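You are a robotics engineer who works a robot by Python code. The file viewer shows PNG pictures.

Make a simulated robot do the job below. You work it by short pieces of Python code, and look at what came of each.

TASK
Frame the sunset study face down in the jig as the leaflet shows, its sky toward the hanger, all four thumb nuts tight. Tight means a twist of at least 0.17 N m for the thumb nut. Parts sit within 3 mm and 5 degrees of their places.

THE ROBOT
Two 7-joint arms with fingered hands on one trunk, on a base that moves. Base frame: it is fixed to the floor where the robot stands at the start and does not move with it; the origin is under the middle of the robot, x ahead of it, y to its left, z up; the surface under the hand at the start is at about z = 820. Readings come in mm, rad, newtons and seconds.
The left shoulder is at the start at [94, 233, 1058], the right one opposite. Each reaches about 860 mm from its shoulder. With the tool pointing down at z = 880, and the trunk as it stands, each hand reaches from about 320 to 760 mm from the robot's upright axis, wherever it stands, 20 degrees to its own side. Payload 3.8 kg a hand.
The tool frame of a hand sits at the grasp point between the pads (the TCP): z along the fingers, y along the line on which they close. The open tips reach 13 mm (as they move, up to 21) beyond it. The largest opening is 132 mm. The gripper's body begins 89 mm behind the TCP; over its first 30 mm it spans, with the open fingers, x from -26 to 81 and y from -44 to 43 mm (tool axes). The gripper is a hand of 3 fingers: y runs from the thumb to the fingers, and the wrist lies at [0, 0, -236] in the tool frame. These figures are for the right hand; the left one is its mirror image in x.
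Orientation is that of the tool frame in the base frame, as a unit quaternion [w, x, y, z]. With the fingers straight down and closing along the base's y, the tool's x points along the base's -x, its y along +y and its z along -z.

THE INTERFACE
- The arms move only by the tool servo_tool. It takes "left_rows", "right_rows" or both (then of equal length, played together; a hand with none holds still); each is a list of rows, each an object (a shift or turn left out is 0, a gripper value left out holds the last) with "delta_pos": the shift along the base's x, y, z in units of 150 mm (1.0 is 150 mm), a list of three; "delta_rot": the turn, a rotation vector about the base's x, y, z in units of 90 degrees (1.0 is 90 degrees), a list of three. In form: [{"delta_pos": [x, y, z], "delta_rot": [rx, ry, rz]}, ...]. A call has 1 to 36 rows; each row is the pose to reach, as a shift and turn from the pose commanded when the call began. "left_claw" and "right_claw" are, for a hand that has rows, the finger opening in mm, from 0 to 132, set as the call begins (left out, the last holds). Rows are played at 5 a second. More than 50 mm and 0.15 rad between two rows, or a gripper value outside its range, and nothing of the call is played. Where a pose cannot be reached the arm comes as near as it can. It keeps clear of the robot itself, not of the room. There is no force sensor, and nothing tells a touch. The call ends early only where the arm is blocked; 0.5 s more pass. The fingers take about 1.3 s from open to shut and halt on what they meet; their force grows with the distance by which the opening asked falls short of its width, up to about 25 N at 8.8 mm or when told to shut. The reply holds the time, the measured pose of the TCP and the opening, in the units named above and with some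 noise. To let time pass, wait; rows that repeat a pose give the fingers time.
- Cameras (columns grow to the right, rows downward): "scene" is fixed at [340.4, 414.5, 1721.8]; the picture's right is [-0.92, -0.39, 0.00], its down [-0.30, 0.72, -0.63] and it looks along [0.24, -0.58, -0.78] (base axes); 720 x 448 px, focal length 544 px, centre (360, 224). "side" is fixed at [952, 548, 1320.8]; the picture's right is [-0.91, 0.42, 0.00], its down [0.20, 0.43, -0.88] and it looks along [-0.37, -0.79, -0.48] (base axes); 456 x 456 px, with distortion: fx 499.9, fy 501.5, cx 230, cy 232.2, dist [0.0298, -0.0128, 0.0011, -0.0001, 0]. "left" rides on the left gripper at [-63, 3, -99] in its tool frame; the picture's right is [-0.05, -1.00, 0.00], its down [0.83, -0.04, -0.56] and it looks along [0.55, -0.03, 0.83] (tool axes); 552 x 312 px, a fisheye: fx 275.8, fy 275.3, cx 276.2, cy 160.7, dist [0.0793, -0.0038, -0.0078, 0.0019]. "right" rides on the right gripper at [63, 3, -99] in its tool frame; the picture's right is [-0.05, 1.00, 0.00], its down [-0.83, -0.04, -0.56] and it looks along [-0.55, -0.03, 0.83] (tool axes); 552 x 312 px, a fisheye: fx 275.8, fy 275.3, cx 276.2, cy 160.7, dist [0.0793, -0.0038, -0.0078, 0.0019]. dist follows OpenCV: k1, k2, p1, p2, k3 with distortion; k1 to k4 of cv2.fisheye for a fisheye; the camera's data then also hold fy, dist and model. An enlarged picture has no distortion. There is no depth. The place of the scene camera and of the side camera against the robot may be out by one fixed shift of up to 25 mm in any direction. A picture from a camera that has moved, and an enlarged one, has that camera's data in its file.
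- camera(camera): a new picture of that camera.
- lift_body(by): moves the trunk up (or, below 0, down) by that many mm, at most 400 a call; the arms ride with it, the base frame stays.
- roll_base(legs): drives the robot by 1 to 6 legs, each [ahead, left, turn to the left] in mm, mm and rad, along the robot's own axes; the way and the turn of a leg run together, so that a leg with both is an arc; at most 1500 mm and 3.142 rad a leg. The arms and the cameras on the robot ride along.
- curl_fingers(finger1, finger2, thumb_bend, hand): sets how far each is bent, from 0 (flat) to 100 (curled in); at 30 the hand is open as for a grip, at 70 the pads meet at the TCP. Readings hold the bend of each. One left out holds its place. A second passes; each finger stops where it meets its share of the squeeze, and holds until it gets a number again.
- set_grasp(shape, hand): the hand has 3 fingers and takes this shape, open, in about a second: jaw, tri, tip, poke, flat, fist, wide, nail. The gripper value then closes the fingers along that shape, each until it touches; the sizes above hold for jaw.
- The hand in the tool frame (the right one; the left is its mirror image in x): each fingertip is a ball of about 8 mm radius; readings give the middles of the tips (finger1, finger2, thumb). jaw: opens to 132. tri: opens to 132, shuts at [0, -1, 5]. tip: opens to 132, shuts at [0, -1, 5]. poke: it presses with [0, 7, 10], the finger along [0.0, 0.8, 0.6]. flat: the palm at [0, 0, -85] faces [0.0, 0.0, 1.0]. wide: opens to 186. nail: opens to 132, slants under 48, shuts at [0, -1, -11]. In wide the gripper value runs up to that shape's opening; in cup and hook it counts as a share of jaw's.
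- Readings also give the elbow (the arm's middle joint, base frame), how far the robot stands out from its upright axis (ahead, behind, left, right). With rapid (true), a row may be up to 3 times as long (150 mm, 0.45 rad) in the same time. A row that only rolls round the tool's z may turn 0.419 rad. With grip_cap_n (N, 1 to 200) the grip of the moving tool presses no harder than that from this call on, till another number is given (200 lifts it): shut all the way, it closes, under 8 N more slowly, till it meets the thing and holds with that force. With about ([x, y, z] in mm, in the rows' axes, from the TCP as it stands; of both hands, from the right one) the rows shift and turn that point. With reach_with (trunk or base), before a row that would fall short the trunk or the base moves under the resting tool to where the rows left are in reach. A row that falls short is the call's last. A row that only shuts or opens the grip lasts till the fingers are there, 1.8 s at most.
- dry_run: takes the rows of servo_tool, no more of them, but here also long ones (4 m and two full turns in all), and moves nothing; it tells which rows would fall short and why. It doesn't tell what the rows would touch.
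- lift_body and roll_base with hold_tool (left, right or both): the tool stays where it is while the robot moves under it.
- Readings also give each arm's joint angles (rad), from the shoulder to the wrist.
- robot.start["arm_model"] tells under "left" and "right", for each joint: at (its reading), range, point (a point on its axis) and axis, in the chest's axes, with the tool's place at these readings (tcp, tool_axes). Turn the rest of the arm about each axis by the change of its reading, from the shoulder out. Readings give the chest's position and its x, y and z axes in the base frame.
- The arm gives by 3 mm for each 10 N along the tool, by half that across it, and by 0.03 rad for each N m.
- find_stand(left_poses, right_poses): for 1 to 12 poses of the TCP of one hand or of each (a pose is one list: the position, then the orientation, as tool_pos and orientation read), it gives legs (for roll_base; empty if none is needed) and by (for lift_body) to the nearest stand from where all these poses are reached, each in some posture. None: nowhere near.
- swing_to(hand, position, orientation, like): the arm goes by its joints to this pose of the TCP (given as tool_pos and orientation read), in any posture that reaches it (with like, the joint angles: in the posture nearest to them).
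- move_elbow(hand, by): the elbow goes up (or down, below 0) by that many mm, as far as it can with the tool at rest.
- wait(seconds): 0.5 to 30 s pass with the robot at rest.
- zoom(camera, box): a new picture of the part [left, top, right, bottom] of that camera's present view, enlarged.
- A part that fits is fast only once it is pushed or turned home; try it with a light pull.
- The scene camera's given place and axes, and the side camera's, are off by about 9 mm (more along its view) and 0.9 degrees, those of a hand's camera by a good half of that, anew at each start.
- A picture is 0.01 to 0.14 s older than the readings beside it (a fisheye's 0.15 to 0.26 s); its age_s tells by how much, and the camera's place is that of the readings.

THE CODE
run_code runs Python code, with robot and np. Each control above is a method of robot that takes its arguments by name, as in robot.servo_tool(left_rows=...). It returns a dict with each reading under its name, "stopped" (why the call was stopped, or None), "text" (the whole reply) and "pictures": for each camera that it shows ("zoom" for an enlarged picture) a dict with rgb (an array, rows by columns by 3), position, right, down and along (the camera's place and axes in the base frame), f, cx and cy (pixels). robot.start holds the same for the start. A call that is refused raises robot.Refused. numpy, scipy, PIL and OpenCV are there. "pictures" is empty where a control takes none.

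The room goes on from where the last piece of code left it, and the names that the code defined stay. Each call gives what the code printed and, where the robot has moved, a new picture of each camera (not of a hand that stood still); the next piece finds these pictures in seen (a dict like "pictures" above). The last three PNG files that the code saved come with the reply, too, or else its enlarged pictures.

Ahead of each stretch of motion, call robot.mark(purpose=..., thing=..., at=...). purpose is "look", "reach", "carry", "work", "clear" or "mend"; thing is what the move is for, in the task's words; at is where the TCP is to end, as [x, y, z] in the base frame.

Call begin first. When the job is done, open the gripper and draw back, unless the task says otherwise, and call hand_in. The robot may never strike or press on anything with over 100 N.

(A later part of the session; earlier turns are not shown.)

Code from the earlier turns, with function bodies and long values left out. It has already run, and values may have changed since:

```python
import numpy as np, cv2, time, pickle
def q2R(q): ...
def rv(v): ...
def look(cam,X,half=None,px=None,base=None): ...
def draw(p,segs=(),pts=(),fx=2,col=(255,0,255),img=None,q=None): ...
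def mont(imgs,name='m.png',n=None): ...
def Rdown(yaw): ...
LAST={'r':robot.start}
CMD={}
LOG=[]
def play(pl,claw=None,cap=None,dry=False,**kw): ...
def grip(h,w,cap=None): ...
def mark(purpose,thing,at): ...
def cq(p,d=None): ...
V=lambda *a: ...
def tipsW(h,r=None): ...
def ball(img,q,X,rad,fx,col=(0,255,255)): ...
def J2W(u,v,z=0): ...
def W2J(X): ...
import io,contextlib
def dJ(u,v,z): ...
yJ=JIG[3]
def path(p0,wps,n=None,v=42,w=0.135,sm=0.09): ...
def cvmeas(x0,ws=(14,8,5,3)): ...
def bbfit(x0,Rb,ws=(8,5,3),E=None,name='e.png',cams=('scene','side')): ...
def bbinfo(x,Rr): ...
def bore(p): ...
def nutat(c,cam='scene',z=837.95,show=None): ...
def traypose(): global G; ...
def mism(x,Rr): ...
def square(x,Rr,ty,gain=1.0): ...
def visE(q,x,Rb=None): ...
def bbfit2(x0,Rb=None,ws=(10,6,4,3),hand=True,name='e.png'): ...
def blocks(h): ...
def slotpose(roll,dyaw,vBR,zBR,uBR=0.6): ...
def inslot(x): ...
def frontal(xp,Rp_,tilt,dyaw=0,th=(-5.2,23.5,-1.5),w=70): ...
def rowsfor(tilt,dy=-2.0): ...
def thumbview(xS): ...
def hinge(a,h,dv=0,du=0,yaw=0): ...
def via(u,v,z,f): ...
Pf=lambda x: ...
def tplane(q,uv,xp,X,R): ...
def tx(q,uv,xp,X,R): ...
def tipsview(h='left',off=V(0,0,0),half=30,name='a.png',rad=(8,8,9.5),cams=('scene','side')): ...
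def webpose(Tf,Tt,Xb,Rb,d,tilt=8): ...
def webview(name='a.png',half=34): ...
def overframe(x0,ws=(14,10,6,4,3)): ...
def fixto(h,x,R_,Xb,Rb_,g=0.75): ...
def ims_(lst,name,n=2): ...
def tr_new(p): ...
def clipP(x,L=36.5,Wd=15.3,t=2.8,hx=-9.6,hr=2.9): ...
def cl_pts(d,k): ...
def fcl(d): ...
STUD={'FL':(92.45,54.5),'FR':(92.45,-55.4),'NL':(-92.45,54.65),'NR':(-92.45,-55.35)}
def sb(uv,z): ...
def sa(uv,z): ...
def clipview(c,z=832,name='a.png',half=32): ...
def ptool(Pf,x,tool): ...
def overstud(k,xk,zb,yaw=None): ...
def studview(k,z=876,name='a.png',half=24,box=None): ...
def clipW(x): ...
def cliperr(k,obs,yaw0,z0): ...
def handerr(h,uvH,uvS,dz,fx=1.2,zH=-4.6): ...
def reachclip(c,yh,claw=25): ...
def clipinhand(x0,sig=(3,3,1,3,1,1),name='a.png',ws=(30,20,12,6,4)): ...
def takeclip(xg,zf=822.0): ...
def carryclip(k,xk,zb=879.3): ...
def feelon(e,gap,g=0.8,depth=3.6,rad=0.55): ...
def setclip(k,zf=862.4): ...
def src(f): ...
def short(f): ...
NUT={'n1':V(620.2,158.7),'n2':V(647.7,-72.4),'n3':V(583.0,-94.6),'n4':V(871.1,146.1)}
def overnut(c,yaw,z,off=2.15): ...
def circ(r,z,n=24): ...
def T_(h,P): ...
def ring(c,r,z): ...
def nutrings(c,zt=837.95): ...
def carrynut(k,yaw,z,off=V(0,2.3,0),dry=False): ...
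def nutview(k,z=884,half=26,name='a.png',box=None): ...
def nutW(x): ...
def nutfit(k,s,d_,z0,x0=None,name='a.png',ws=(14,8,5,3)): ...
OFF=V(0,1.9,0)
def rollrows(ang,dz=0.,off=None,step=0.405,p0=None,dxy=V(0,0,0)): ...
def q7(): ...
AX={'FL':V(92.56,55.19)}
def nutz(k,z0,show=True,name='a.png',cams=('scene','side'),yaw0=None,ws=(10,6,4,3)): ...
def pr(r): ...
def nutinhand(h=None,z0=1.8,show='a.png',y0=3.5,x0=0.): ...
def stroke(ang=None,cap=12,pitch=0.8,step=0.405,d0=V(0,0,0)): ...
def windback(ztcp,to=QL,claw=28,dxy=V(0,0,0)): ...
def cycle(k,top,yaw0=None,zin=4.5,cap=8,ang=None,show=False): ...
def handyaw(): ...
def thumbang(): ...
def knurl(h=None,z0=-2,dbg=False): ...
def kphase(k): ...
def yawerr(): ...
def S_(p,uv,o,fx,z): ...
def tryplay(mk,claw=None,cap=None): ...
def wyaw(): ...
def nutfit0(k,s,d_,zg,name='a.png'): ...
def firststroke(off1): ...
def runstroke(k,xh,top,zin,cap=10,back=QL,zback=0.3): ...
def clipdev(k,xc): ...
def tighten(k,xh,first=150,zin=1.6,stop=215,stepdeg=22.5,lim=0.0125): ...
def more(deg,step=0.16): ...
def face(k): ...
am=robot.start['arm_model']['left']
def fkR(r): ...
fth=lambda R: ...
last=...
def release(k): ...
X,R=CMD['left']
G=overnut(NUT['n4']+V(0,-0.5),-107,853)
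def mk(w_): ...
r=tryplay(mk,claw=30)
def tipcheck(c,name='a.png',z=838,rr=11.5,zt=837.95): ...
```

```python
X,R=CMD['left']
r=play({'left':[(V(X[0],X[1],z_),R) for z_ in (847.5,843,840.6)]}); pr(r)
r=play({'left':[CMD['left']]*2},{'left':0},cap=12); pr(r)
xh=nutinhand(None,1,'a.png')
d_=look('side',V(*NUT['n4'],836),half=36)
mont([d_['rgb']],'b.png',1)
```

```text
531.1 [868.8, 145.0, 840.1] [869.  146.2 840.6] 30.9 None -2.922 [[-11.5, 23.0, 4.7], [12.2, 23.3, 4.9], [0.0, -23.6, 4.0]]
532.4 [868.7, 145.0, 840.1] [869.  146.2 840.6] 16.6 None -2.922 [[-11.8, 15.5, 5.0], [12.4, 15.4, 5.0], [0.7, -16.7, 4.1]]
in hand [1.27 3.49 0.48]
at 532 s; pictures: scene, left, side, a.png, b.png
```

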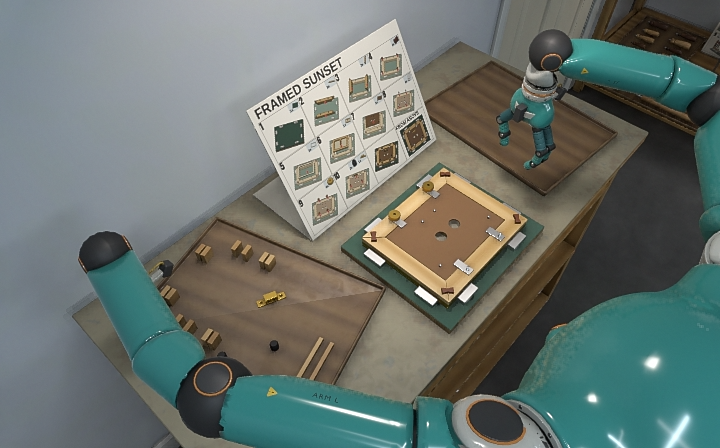

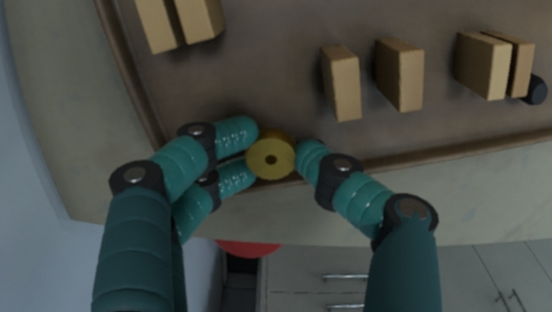

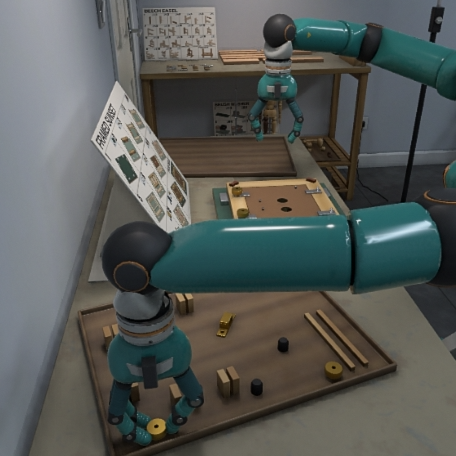

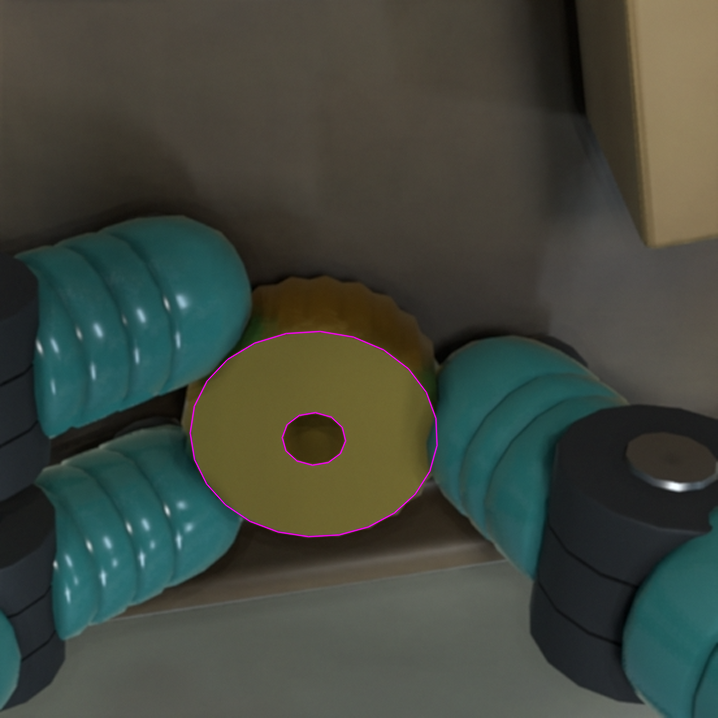

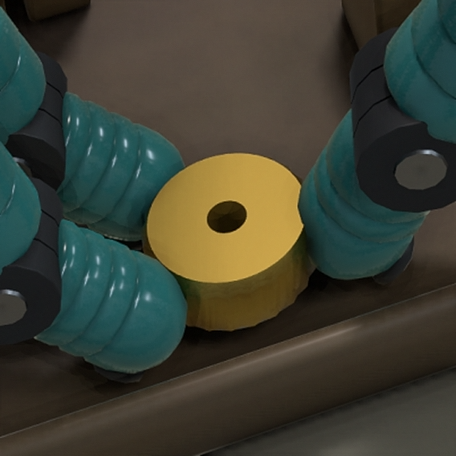

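```python
ims=[]
for k in ('NL','NR'):
    s=look('scene',J2W(*STUD[k],872),half=20)
    a=V(*STUD[k])+V(-0.6,-0.5)
    c=J2W(*a,0)
    ims.append(draw(s,ring(c,2.5,875)+ring(c,2.5,866.4),fx=1.2))
mont(ims,'a.png',2)
for k in ('FL','FR'): nutz(k,880.6,show=False,cams=('scene',))
def carrymk(k,a,yaw,z,off,via):
    X,R=CMD['left']
    Rn=Rdown(yaw); T=(J2W(*a,z)-Rn@off,Rn)
    S=(X+V(0,0,12),R)
    w=[(X+V(0,0,36),R)]+via+[(T[0]+V(0,0,9),Rn),T]
    rows=path(S,w)
    return [(X+V(0,0,4),R),S]+path(S,w,n=len(rows)+1),T
X,R=CMD['left']
via=[(X+V(-45,-35,75),Rdown(-85)),(V(600,-70,935),Rdown(-5)),(J2W(-78,-25,925),Rdown(62))]
rows,T=carrymk('NR',V(*STUD['NR'])+V(-0.6,-0.5),72,898.5,V(0.7,1.8,0),via)
print(len(rows))
with contextlib.redirect_stdout(io.StringIO()): rr=play({'left':rows},dry=True)
print(rr['text'][:300])
rows2=[rows[i] for i in (3,len(rows)//2,len(rows)-1)]+[(T[0]-V(0,0,14),Rdown(y_)) for y_ in (72,20,-30,-80,-130,-180)]
with contextlib.redirect_stdout(io.StringIO()): rr=play({'left':rows2},dry=True)
print(rr['text'][:400])
```

```text
FL nut [ 91.25  55.7  882.93] gap 2.73 [33] clip [ 83.6   56.3  866.39 178.5 ] [2]
FR nut [ 91.47 -55.69 880.95] gap 0.75 [30] clip [ 82.09 -56.25 866.42 179.44] [3]
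29
every row is in reach
left fingertips at the last pose, as now bent (base frame): [[331.0, -276.0, 893.0], [324.0, -299.0, 893.0], [359.0, -298.0, 894.0]]
every row is in reach
left fingertips at the last pose, as now bent (base frame): [[331.0, -309.0, 879.0], [355.0, -309.0, 879.0], [343.0, -276.0, 880.0]]
at 532 s; pictures: scene, side, a.png
```

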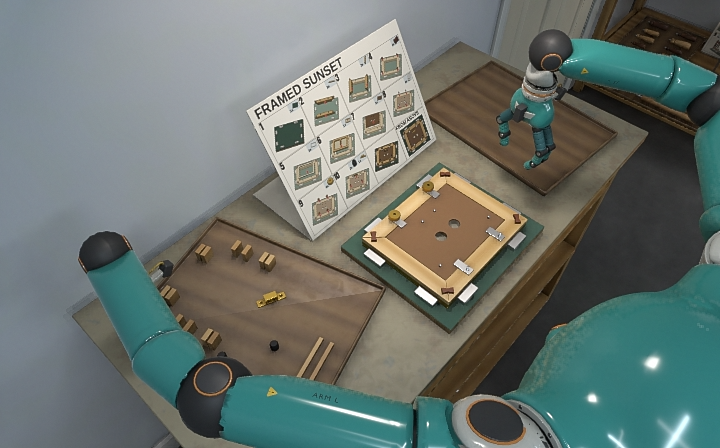

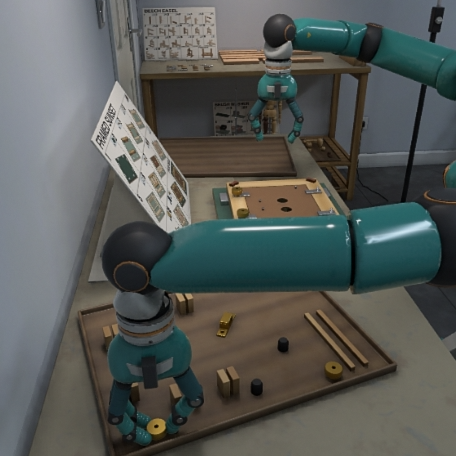

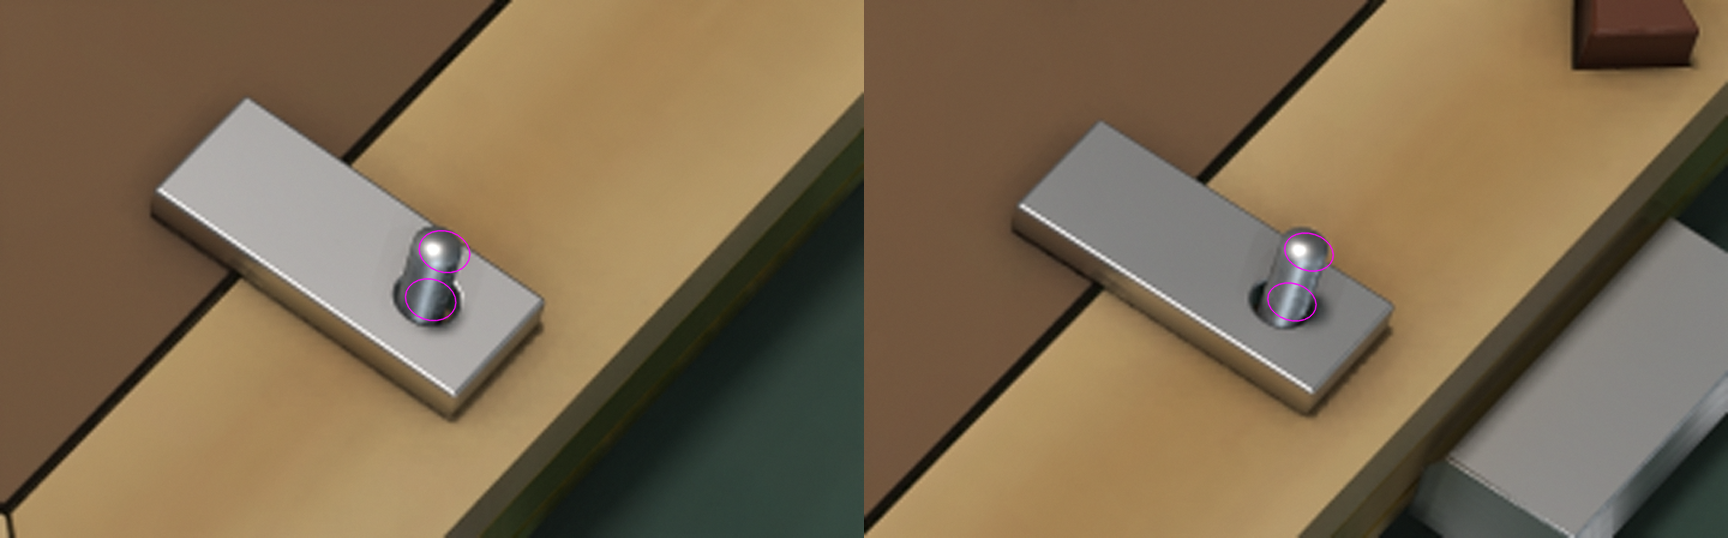

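```python
AX['NR']=V(-92.75,-55.6); AX['NL']=V(-92.6,54.55)
rows,T=carrymk('NR',AX['NR'],72,897.5,V(0.7,1.8,0),via)
mark('carry','thumb nut',T[0]-V(0,0,13))
r=play({'left':rows}); pr(r)
h,s,d_=nutview('NR',name='b.png')
xh=nutinhand(h,0.5,None,x0=1.2)
x,P=nutfit0('NR',s,d_,896.5)
print(W2J(P['B'])[:2]-AX['NR'])
```

```text
538.6 [344.7, -290.1, 895.2] [ 343.6 -292.3  897.5] 16.6 None 1.897 [[-12.3, 15.0, 5.3], [12.4, 15.4, 5.0], [0.7, -16.7, 4.1]]
in hand [0.8  3.5  0.44]
fit [-91.9  -52.6  894.91   0.    -0.43  -0.5 ] sd [0.01 0.02 0.02 0.   0.07 0.11] n [34, 26] med 0.18
top-stud [0.55 2.75] bottom-stud [0.67 2.65] bottom z 881.06
[0.97 2.9 ]
at 539 s; pictures: scene, left, side, b.png, a.png
```

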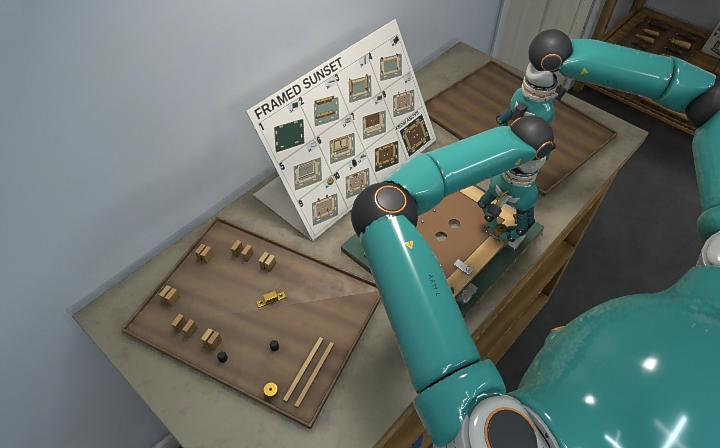

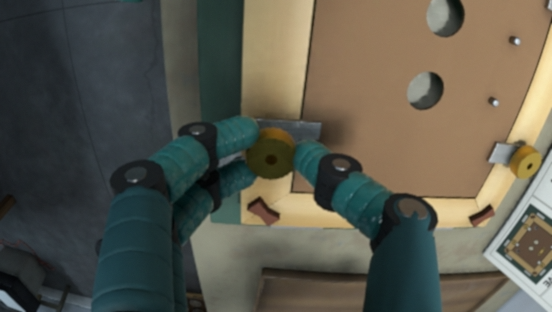

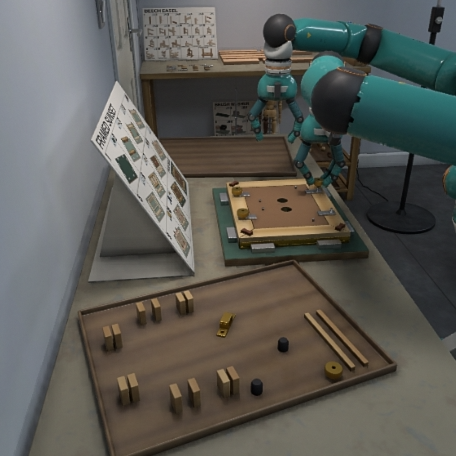

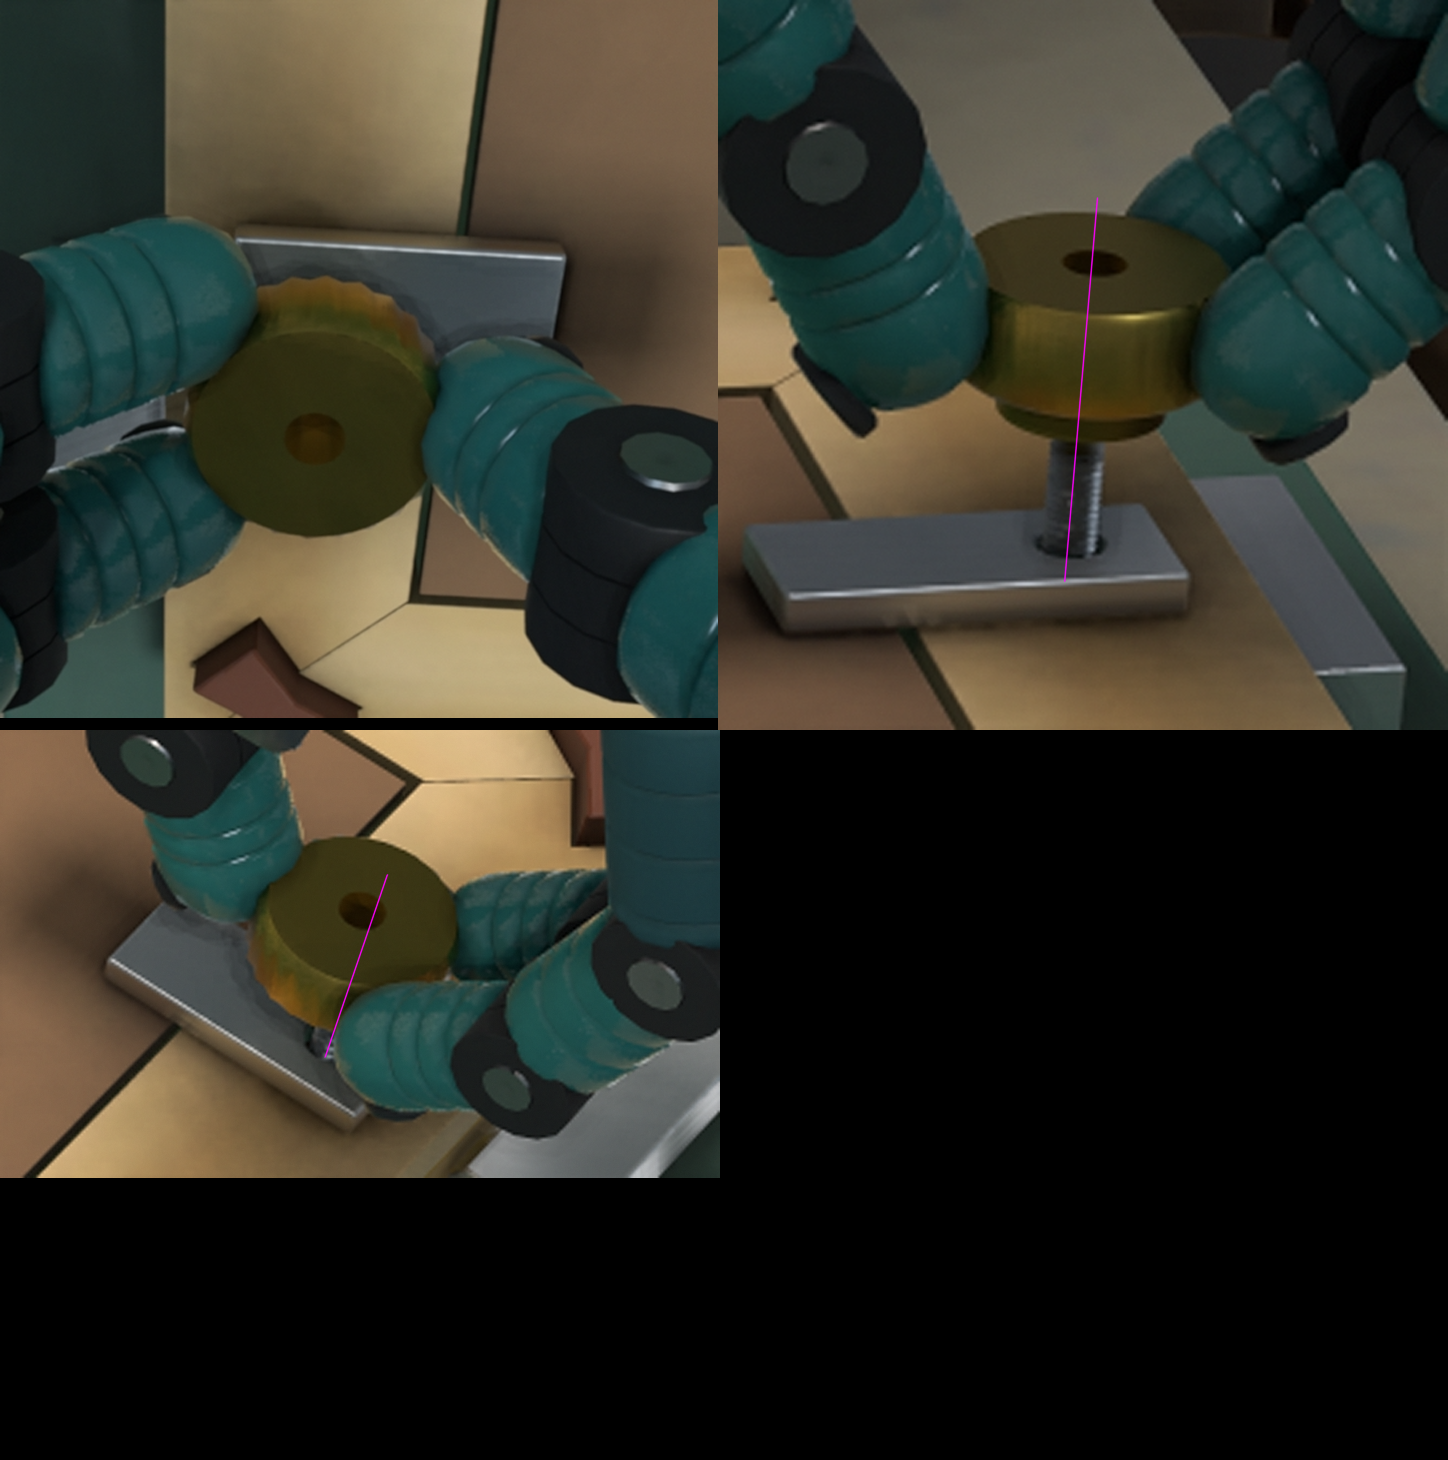

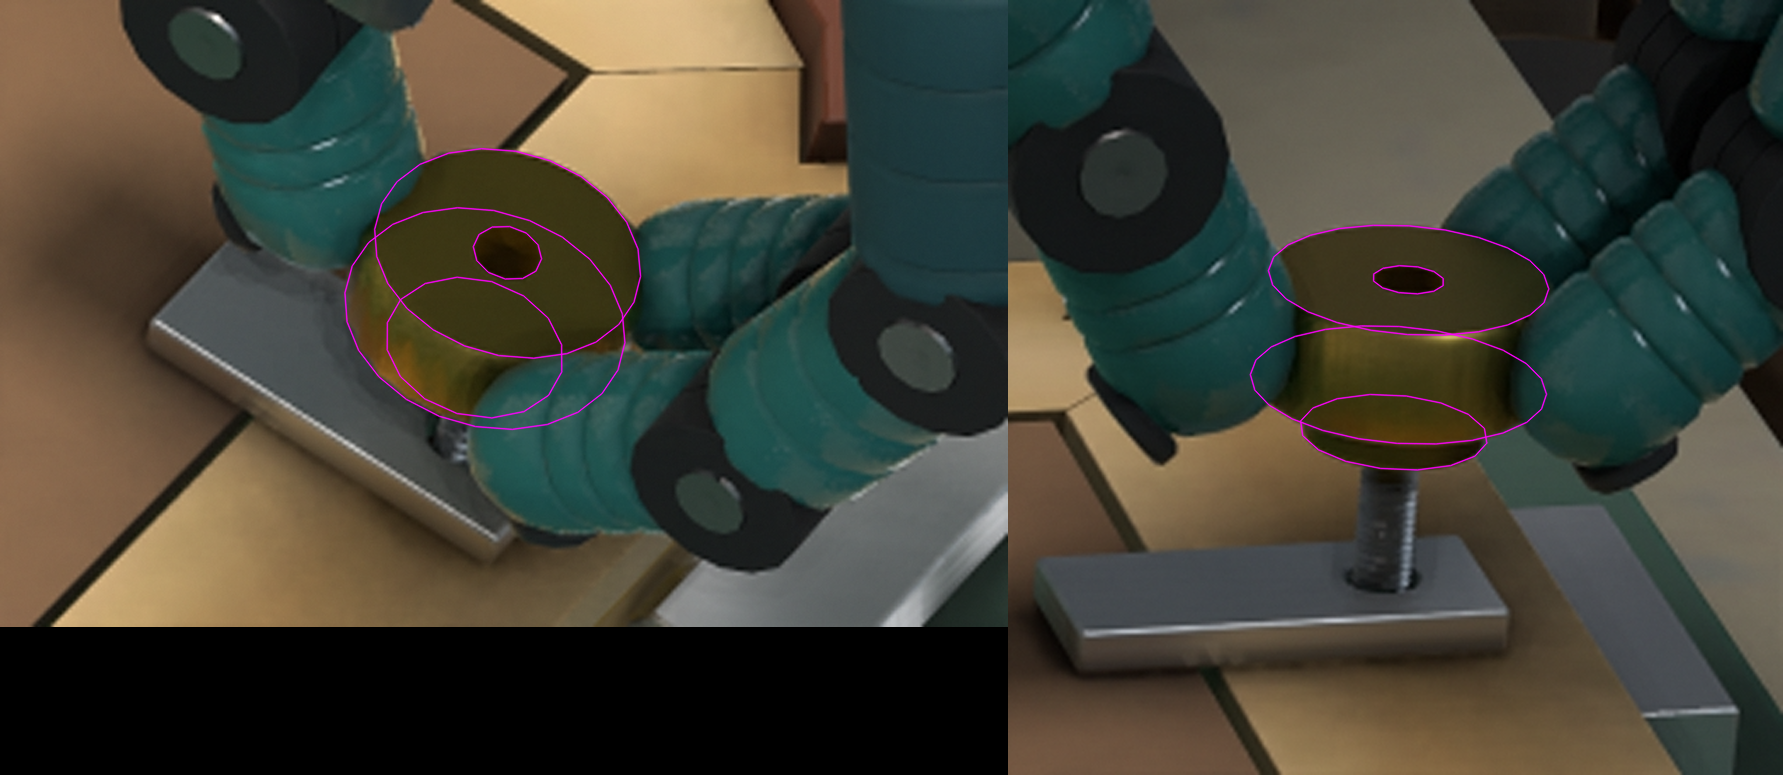

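```python
def lagJ():
    return W2J(LAST['r']['left_tool_pos'])-W2J(CMD['left'][0])
def aimnut(k,x,P,ztarget,g=0.6):
    e=W2J(P['B'])[:2]-AX[k]; lg=lagJ()
    c=-(e-g*lg[:2]); dz=ztarget-(P['B'][2]-g*lg[2])
    X,R=CMD['left']; d=dJ(c[0],c[1],0)
    print('e',np.round(e,2),'lag',np.round(lg,2),'move',np.round(c,2),round(dz,2))
    r=play({'left':[(X+0.7*d+V(0,0,0.3*dz),R),(X+d+V(0,0,0.75*dz),R),(X+d+V(0,0,dz),R)]}); pr(r)
    h,s,d_=nutview(k,880,name='b.png')
    x,P=nutfit(k,s,d_,0,x0=np.r_[AX[k],ztarget+13.85,0,x[4],x[5]],ws=(30,20,14,8,5,3))
    print('e now',np.round(W2J(P['B'])[:2]-AX[k],2))
    return x,P
x,P=aimnut('NR',x,P,878.2)
```

```text
e [0.97 2.9 ] lag [ 0.3   2.42 -2.3 ] move [-0.79 -1.45] -4.24
539.5 [341.8, -292.8, 892.8] [ 342.4 -293.4  893.3] 16.6 None 1.895 [[-12.3, 15.0, 5.3], [12.4, 15.4, 5.0], [0.7, -16.7, 4.1]]
fit [-93.57 -56.31 890.89   0.    -0.29  -0.51] sd [0.01 0.02 0.02 0.   0.07 0.11] n [33, 25] med 0.17
top-stud [-1.12 -0.96] bottom-stud [-1.   -1.03] bottom z 877.04
e now [-0.7  -0.78]
at 540 s; pictures: scene, left, side, b.png, a.png
```

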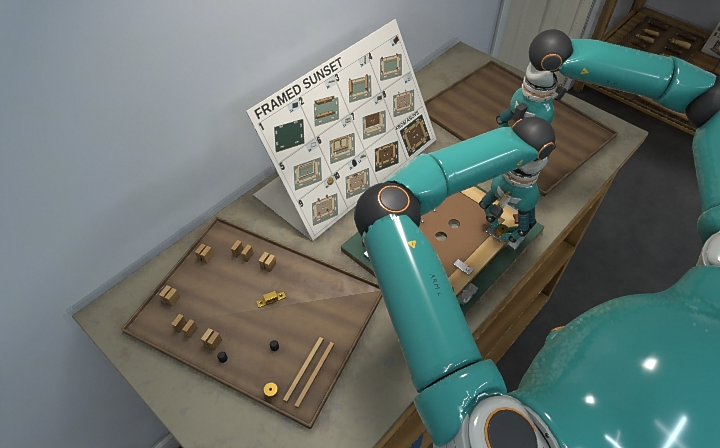

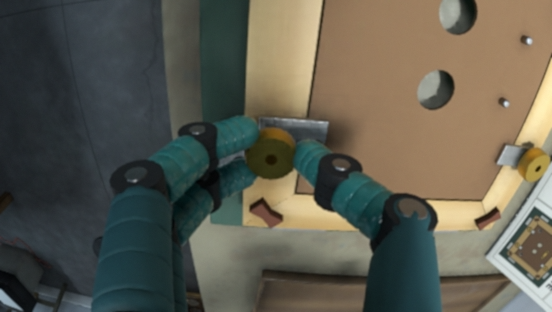

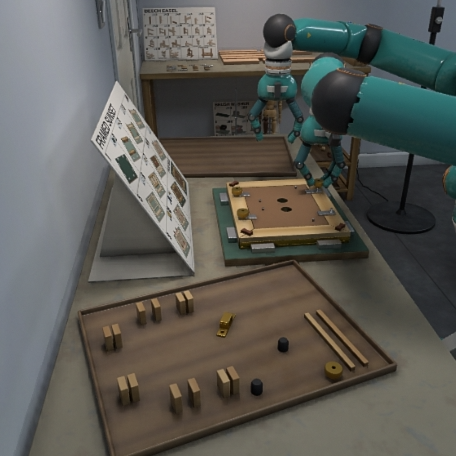

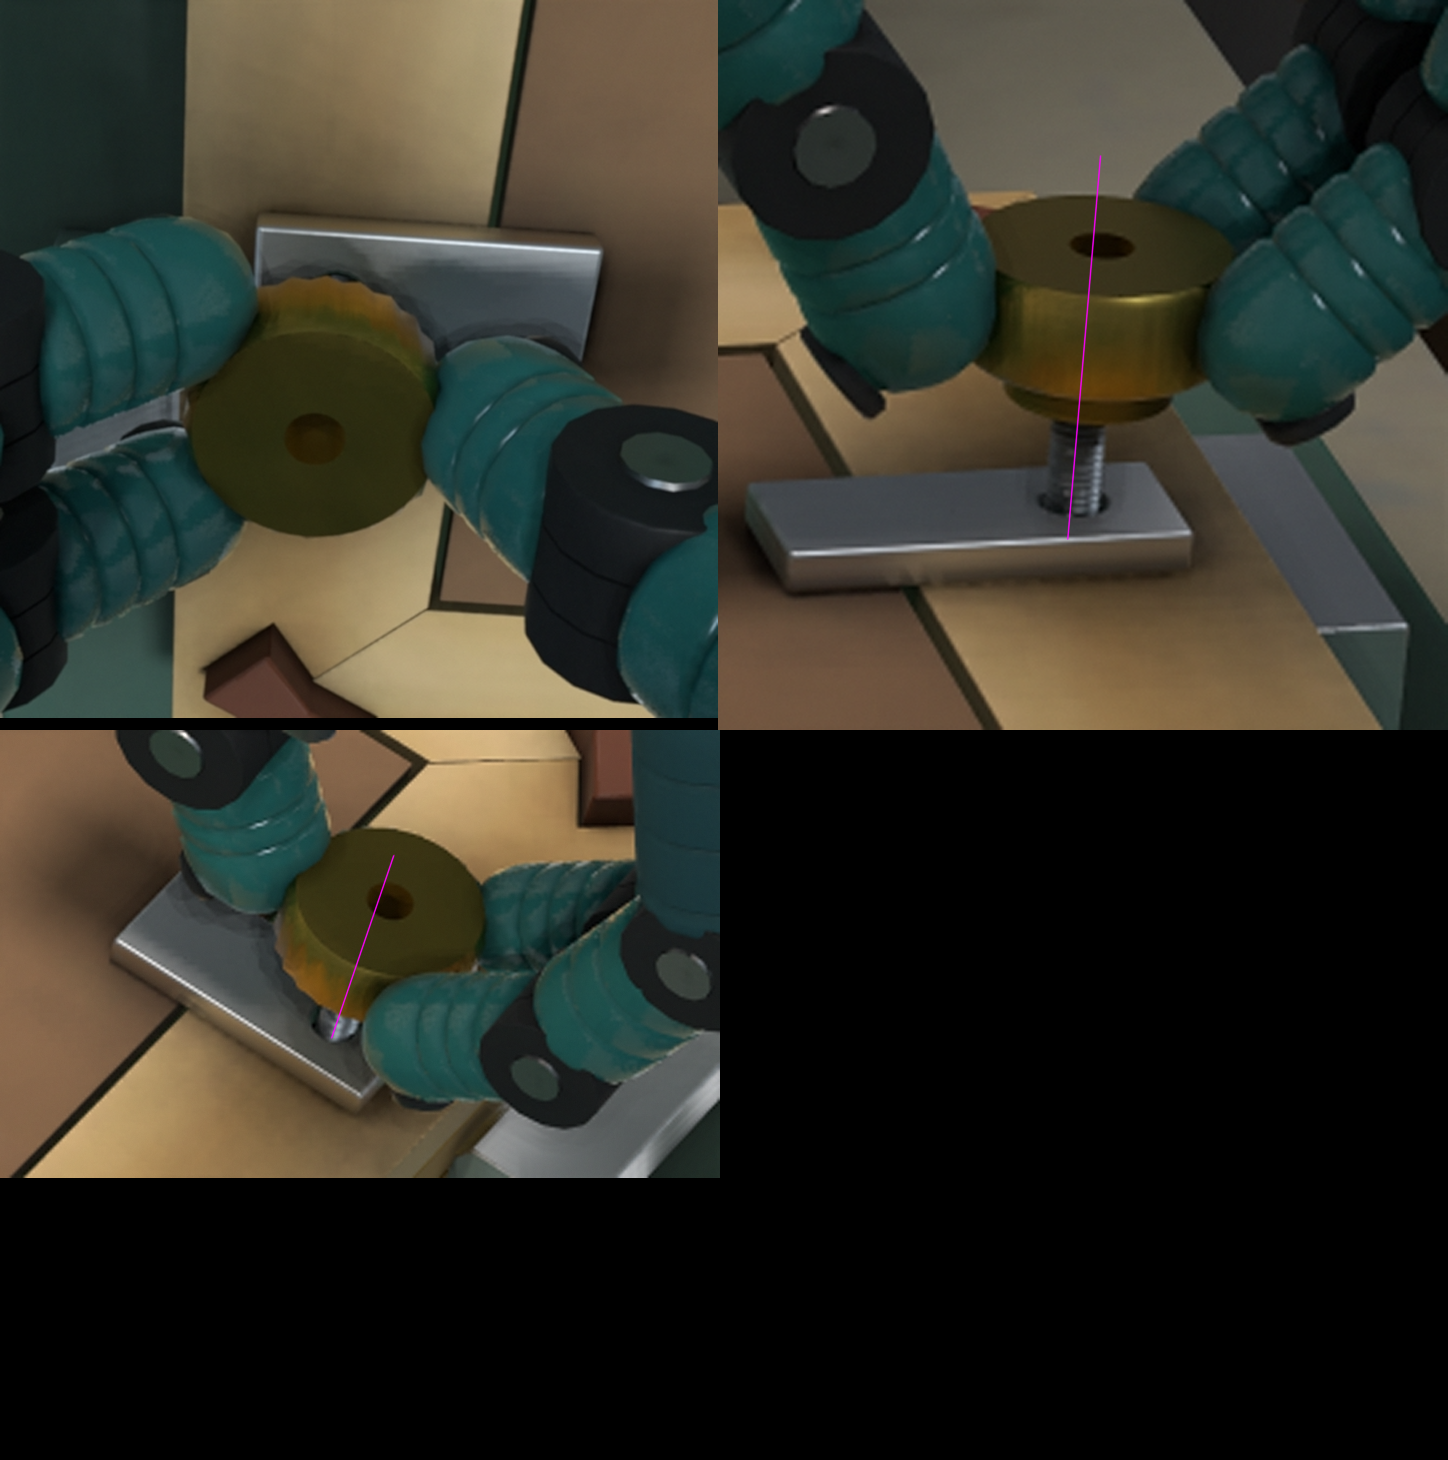

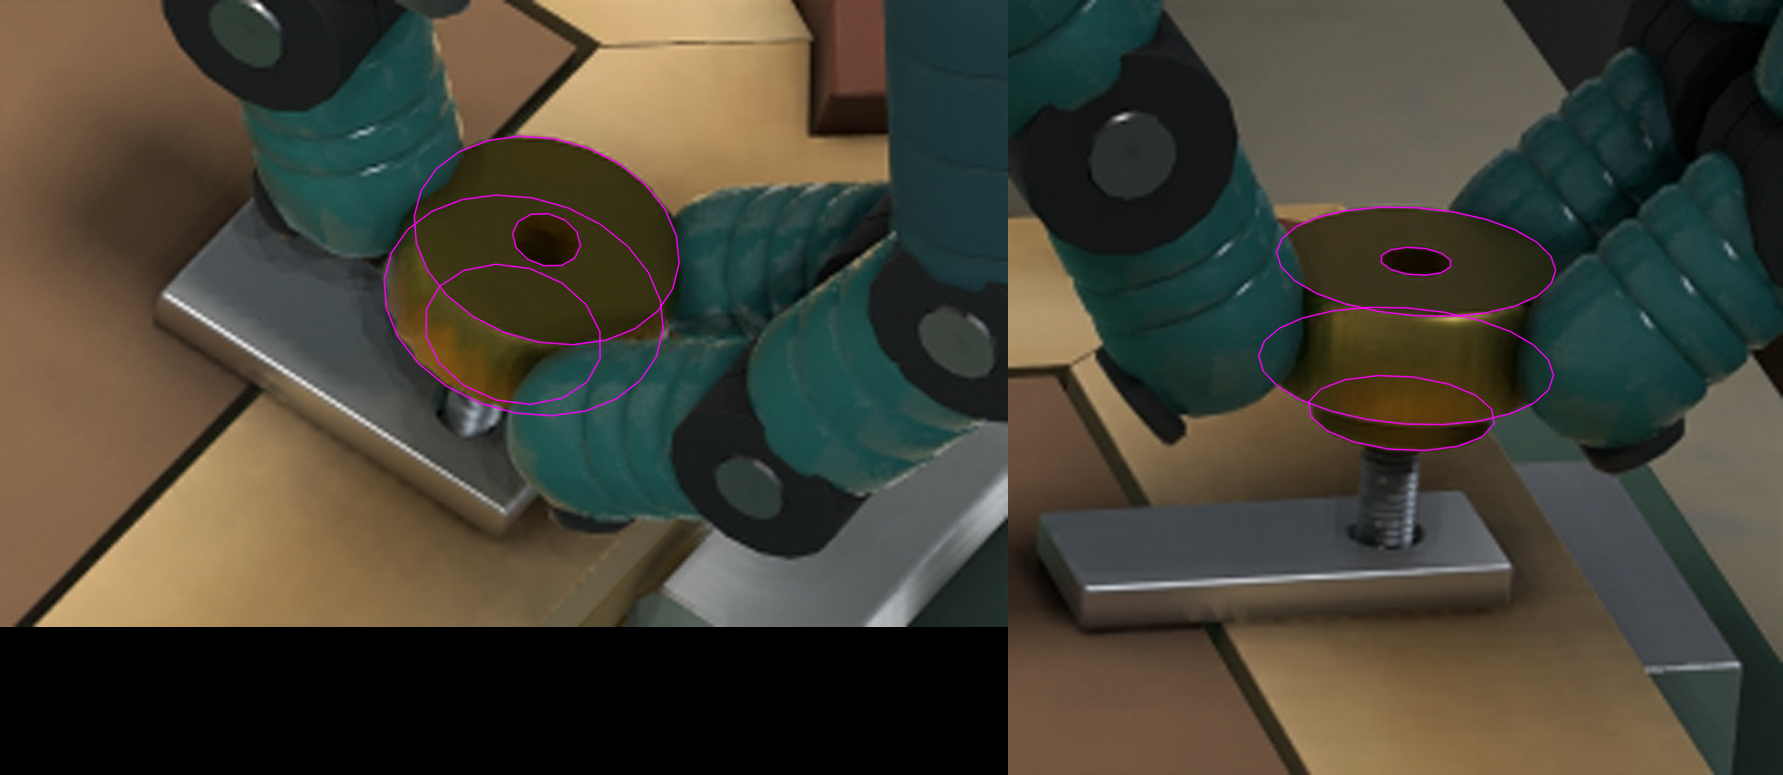

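```python
X,R=CMD['left']
d=dJ(0.4,0.65,0)
r=play({'left':[(X+d+V(0,0,-dz),R) for dz in (1.2,3.2,5.5,7.4,8.4)]}); pr(r)
h,s,d_=nutview('NR',876,name='b.png')
x,P=nutfit('NR',s,d_,0,x0=np.r_[AX['NR'],883.8,0,0,0],ws=(20,14,8,5,3))
xh=nutinhand(h,0.3,None,x0=1)
```

```text
540.7 [343.4, -293.7, 885.3] [ 343.  -292.9  884.9] 16.9 None 1.892 [[-12.3, 15.0, 5.3], [11.8, 15.1, 5.0], [0.7, -16.7, 4.1]]
fit [-92.64 -55.56 883.72  -0.     0.05   0.02] sd [0.01 0.02 0.02 0.   0.08 0.11] n [33, 26] med 0.19
top-stud [-0.19 -0.21] bottom-stud [-0.2 -0.2] bottom z 869.87
in hand [0.54 3.37 0.4 ]
at 541 s; pictures: scene, left, side, b.png, a.png
```

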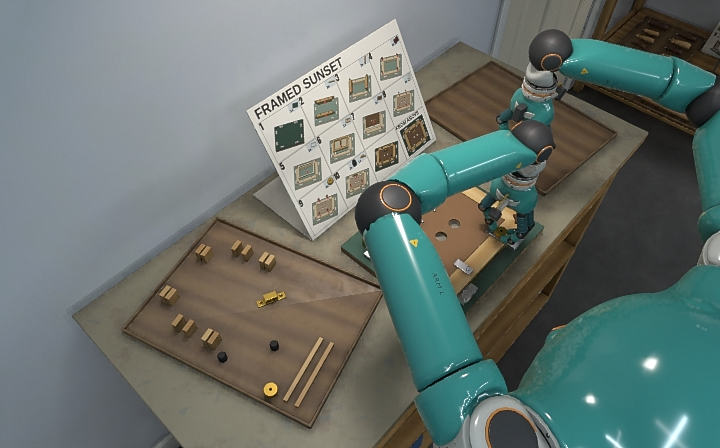

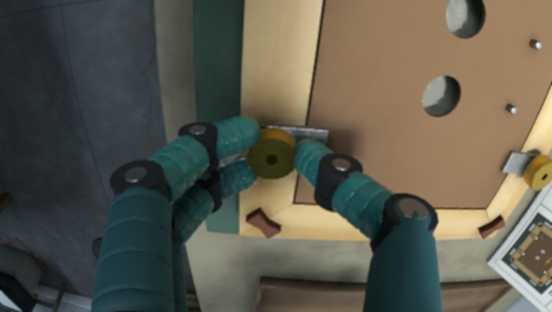

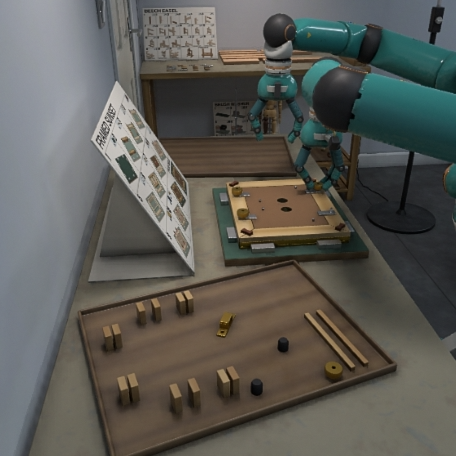

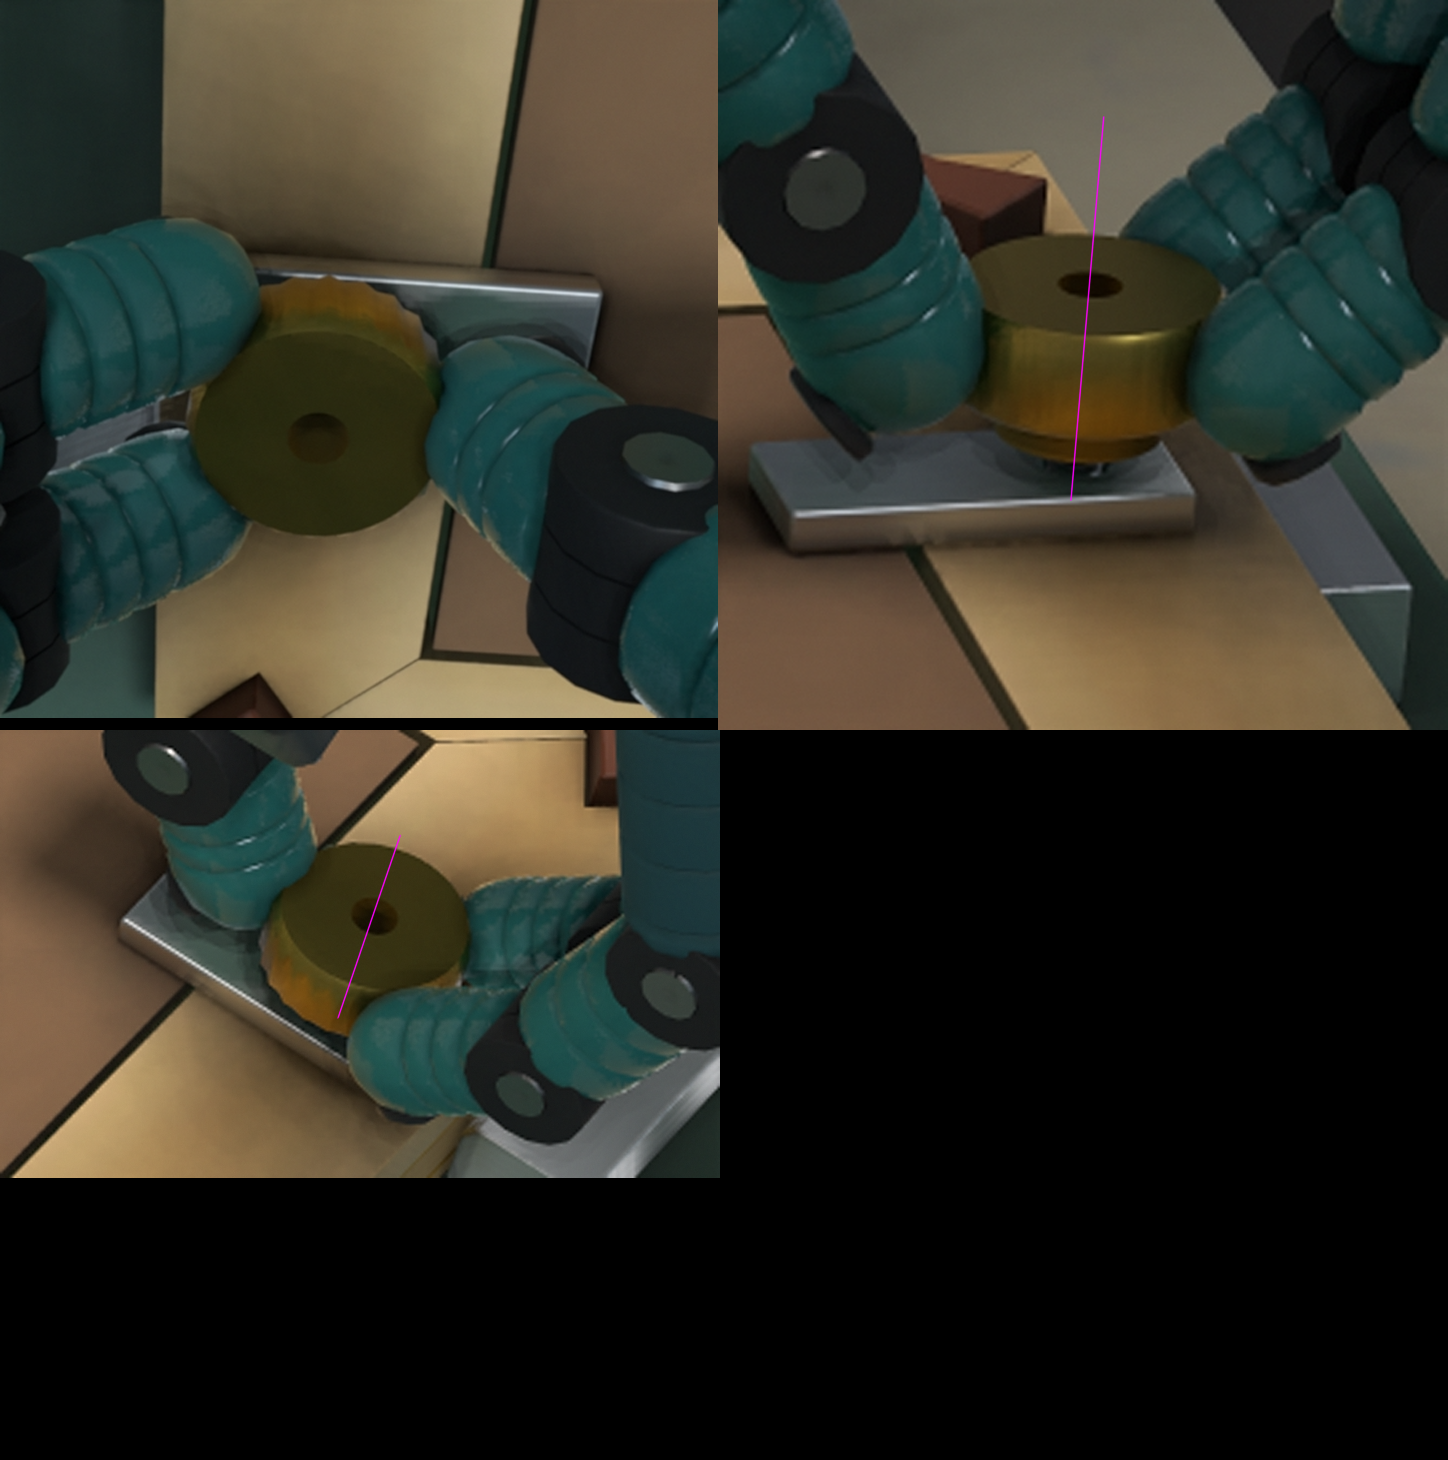

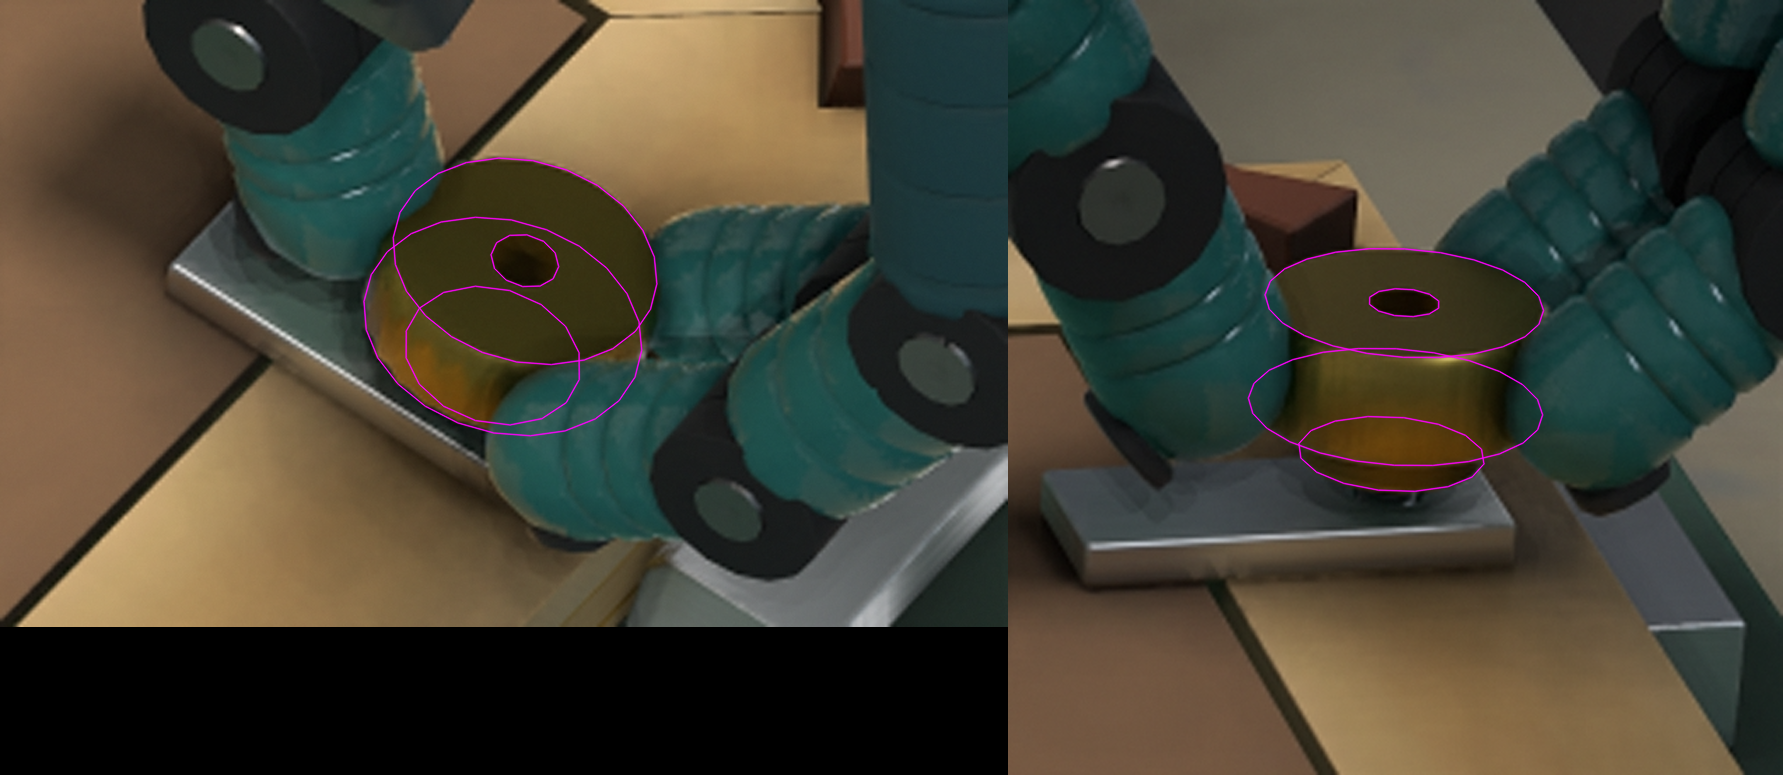

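```python
AX['NR']=V(-92.65,-55.56)
off1=V(0.1,1.7,0)
r=firststroke(off1); pr(r)
X,R=CMD['left']
r=windback(883.15+3.6,dxy=R@(off1-OFF)); pr(r)
xh=nutinhand(None,2.5,None)
xn,xc=nutz('NR',883.15,name='b.png')
for zin in (2.0,2.6):
    if abs(clipdev('NR',xc))>3: break
    xh,xn,xc=runstroke('NR',xh,xn[2],zin)
print(thumbang())
```

```text
step 0.405
543.8 [343.4, -292.2, 885.3] [ 341.8 -290.8  885.1] 16.9 None -2.84 [[-12.7, 16.2, 4.8], [11.9, 16.2, 5.7], [0.7, -16.7, 4.1]]
548.4 [342.1, -292.2, 886.2] [ 342.8 -291.3  886.8] 27.7 None 2.831 [[-12.0, 21.2, 5.0], [11.5, 22.2, 4.5], [-0.2, -23.3, 3.8]]
in hand [1.53 2.47 1.35]
NR nut [-92.53 -55.57 883.16] gap 2.96 [36, 10] clip [-82.87 -55.36 866.61   0.33] [2, 4]
552.9 [343.0, -291.8, 886.1] [ 342.9 -290.7  886.5] 16.2 None -2.824 [[-12.3, 17.2, 4.5], [12.3, 16.0, 5.6], [-0.1, -16.7, 4.4]]
in hand [1.17 4.42 1.71]
in hand [0.99 3.5  4.17]
NR nut [-92.52 -55.99 882.44] gap 2.24 [35, 14] clip [-82.85 -55.65 866.65   0.76] [2, 4]
562.1 [343.6, -292.0, 885.6] [ 343.2 -290.9  884.9] 16.6 None -2.827 [[-12.0, 16.7, 5.2], [11.3, 15.4, 4.3], [0.0, -16.5, 3.5]]
in hand [-0.25  3.72  1.63]
in hand [0.9  4.31 2.14]
NR nut [-92.55 -56.21 881.76] gap 1.56 [36, 13] clip [-82.92 -55.63 866.69   1.42] [4, 4]
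55.97092056148165
at 568 s; pictures: scene, left, side, b.png
```

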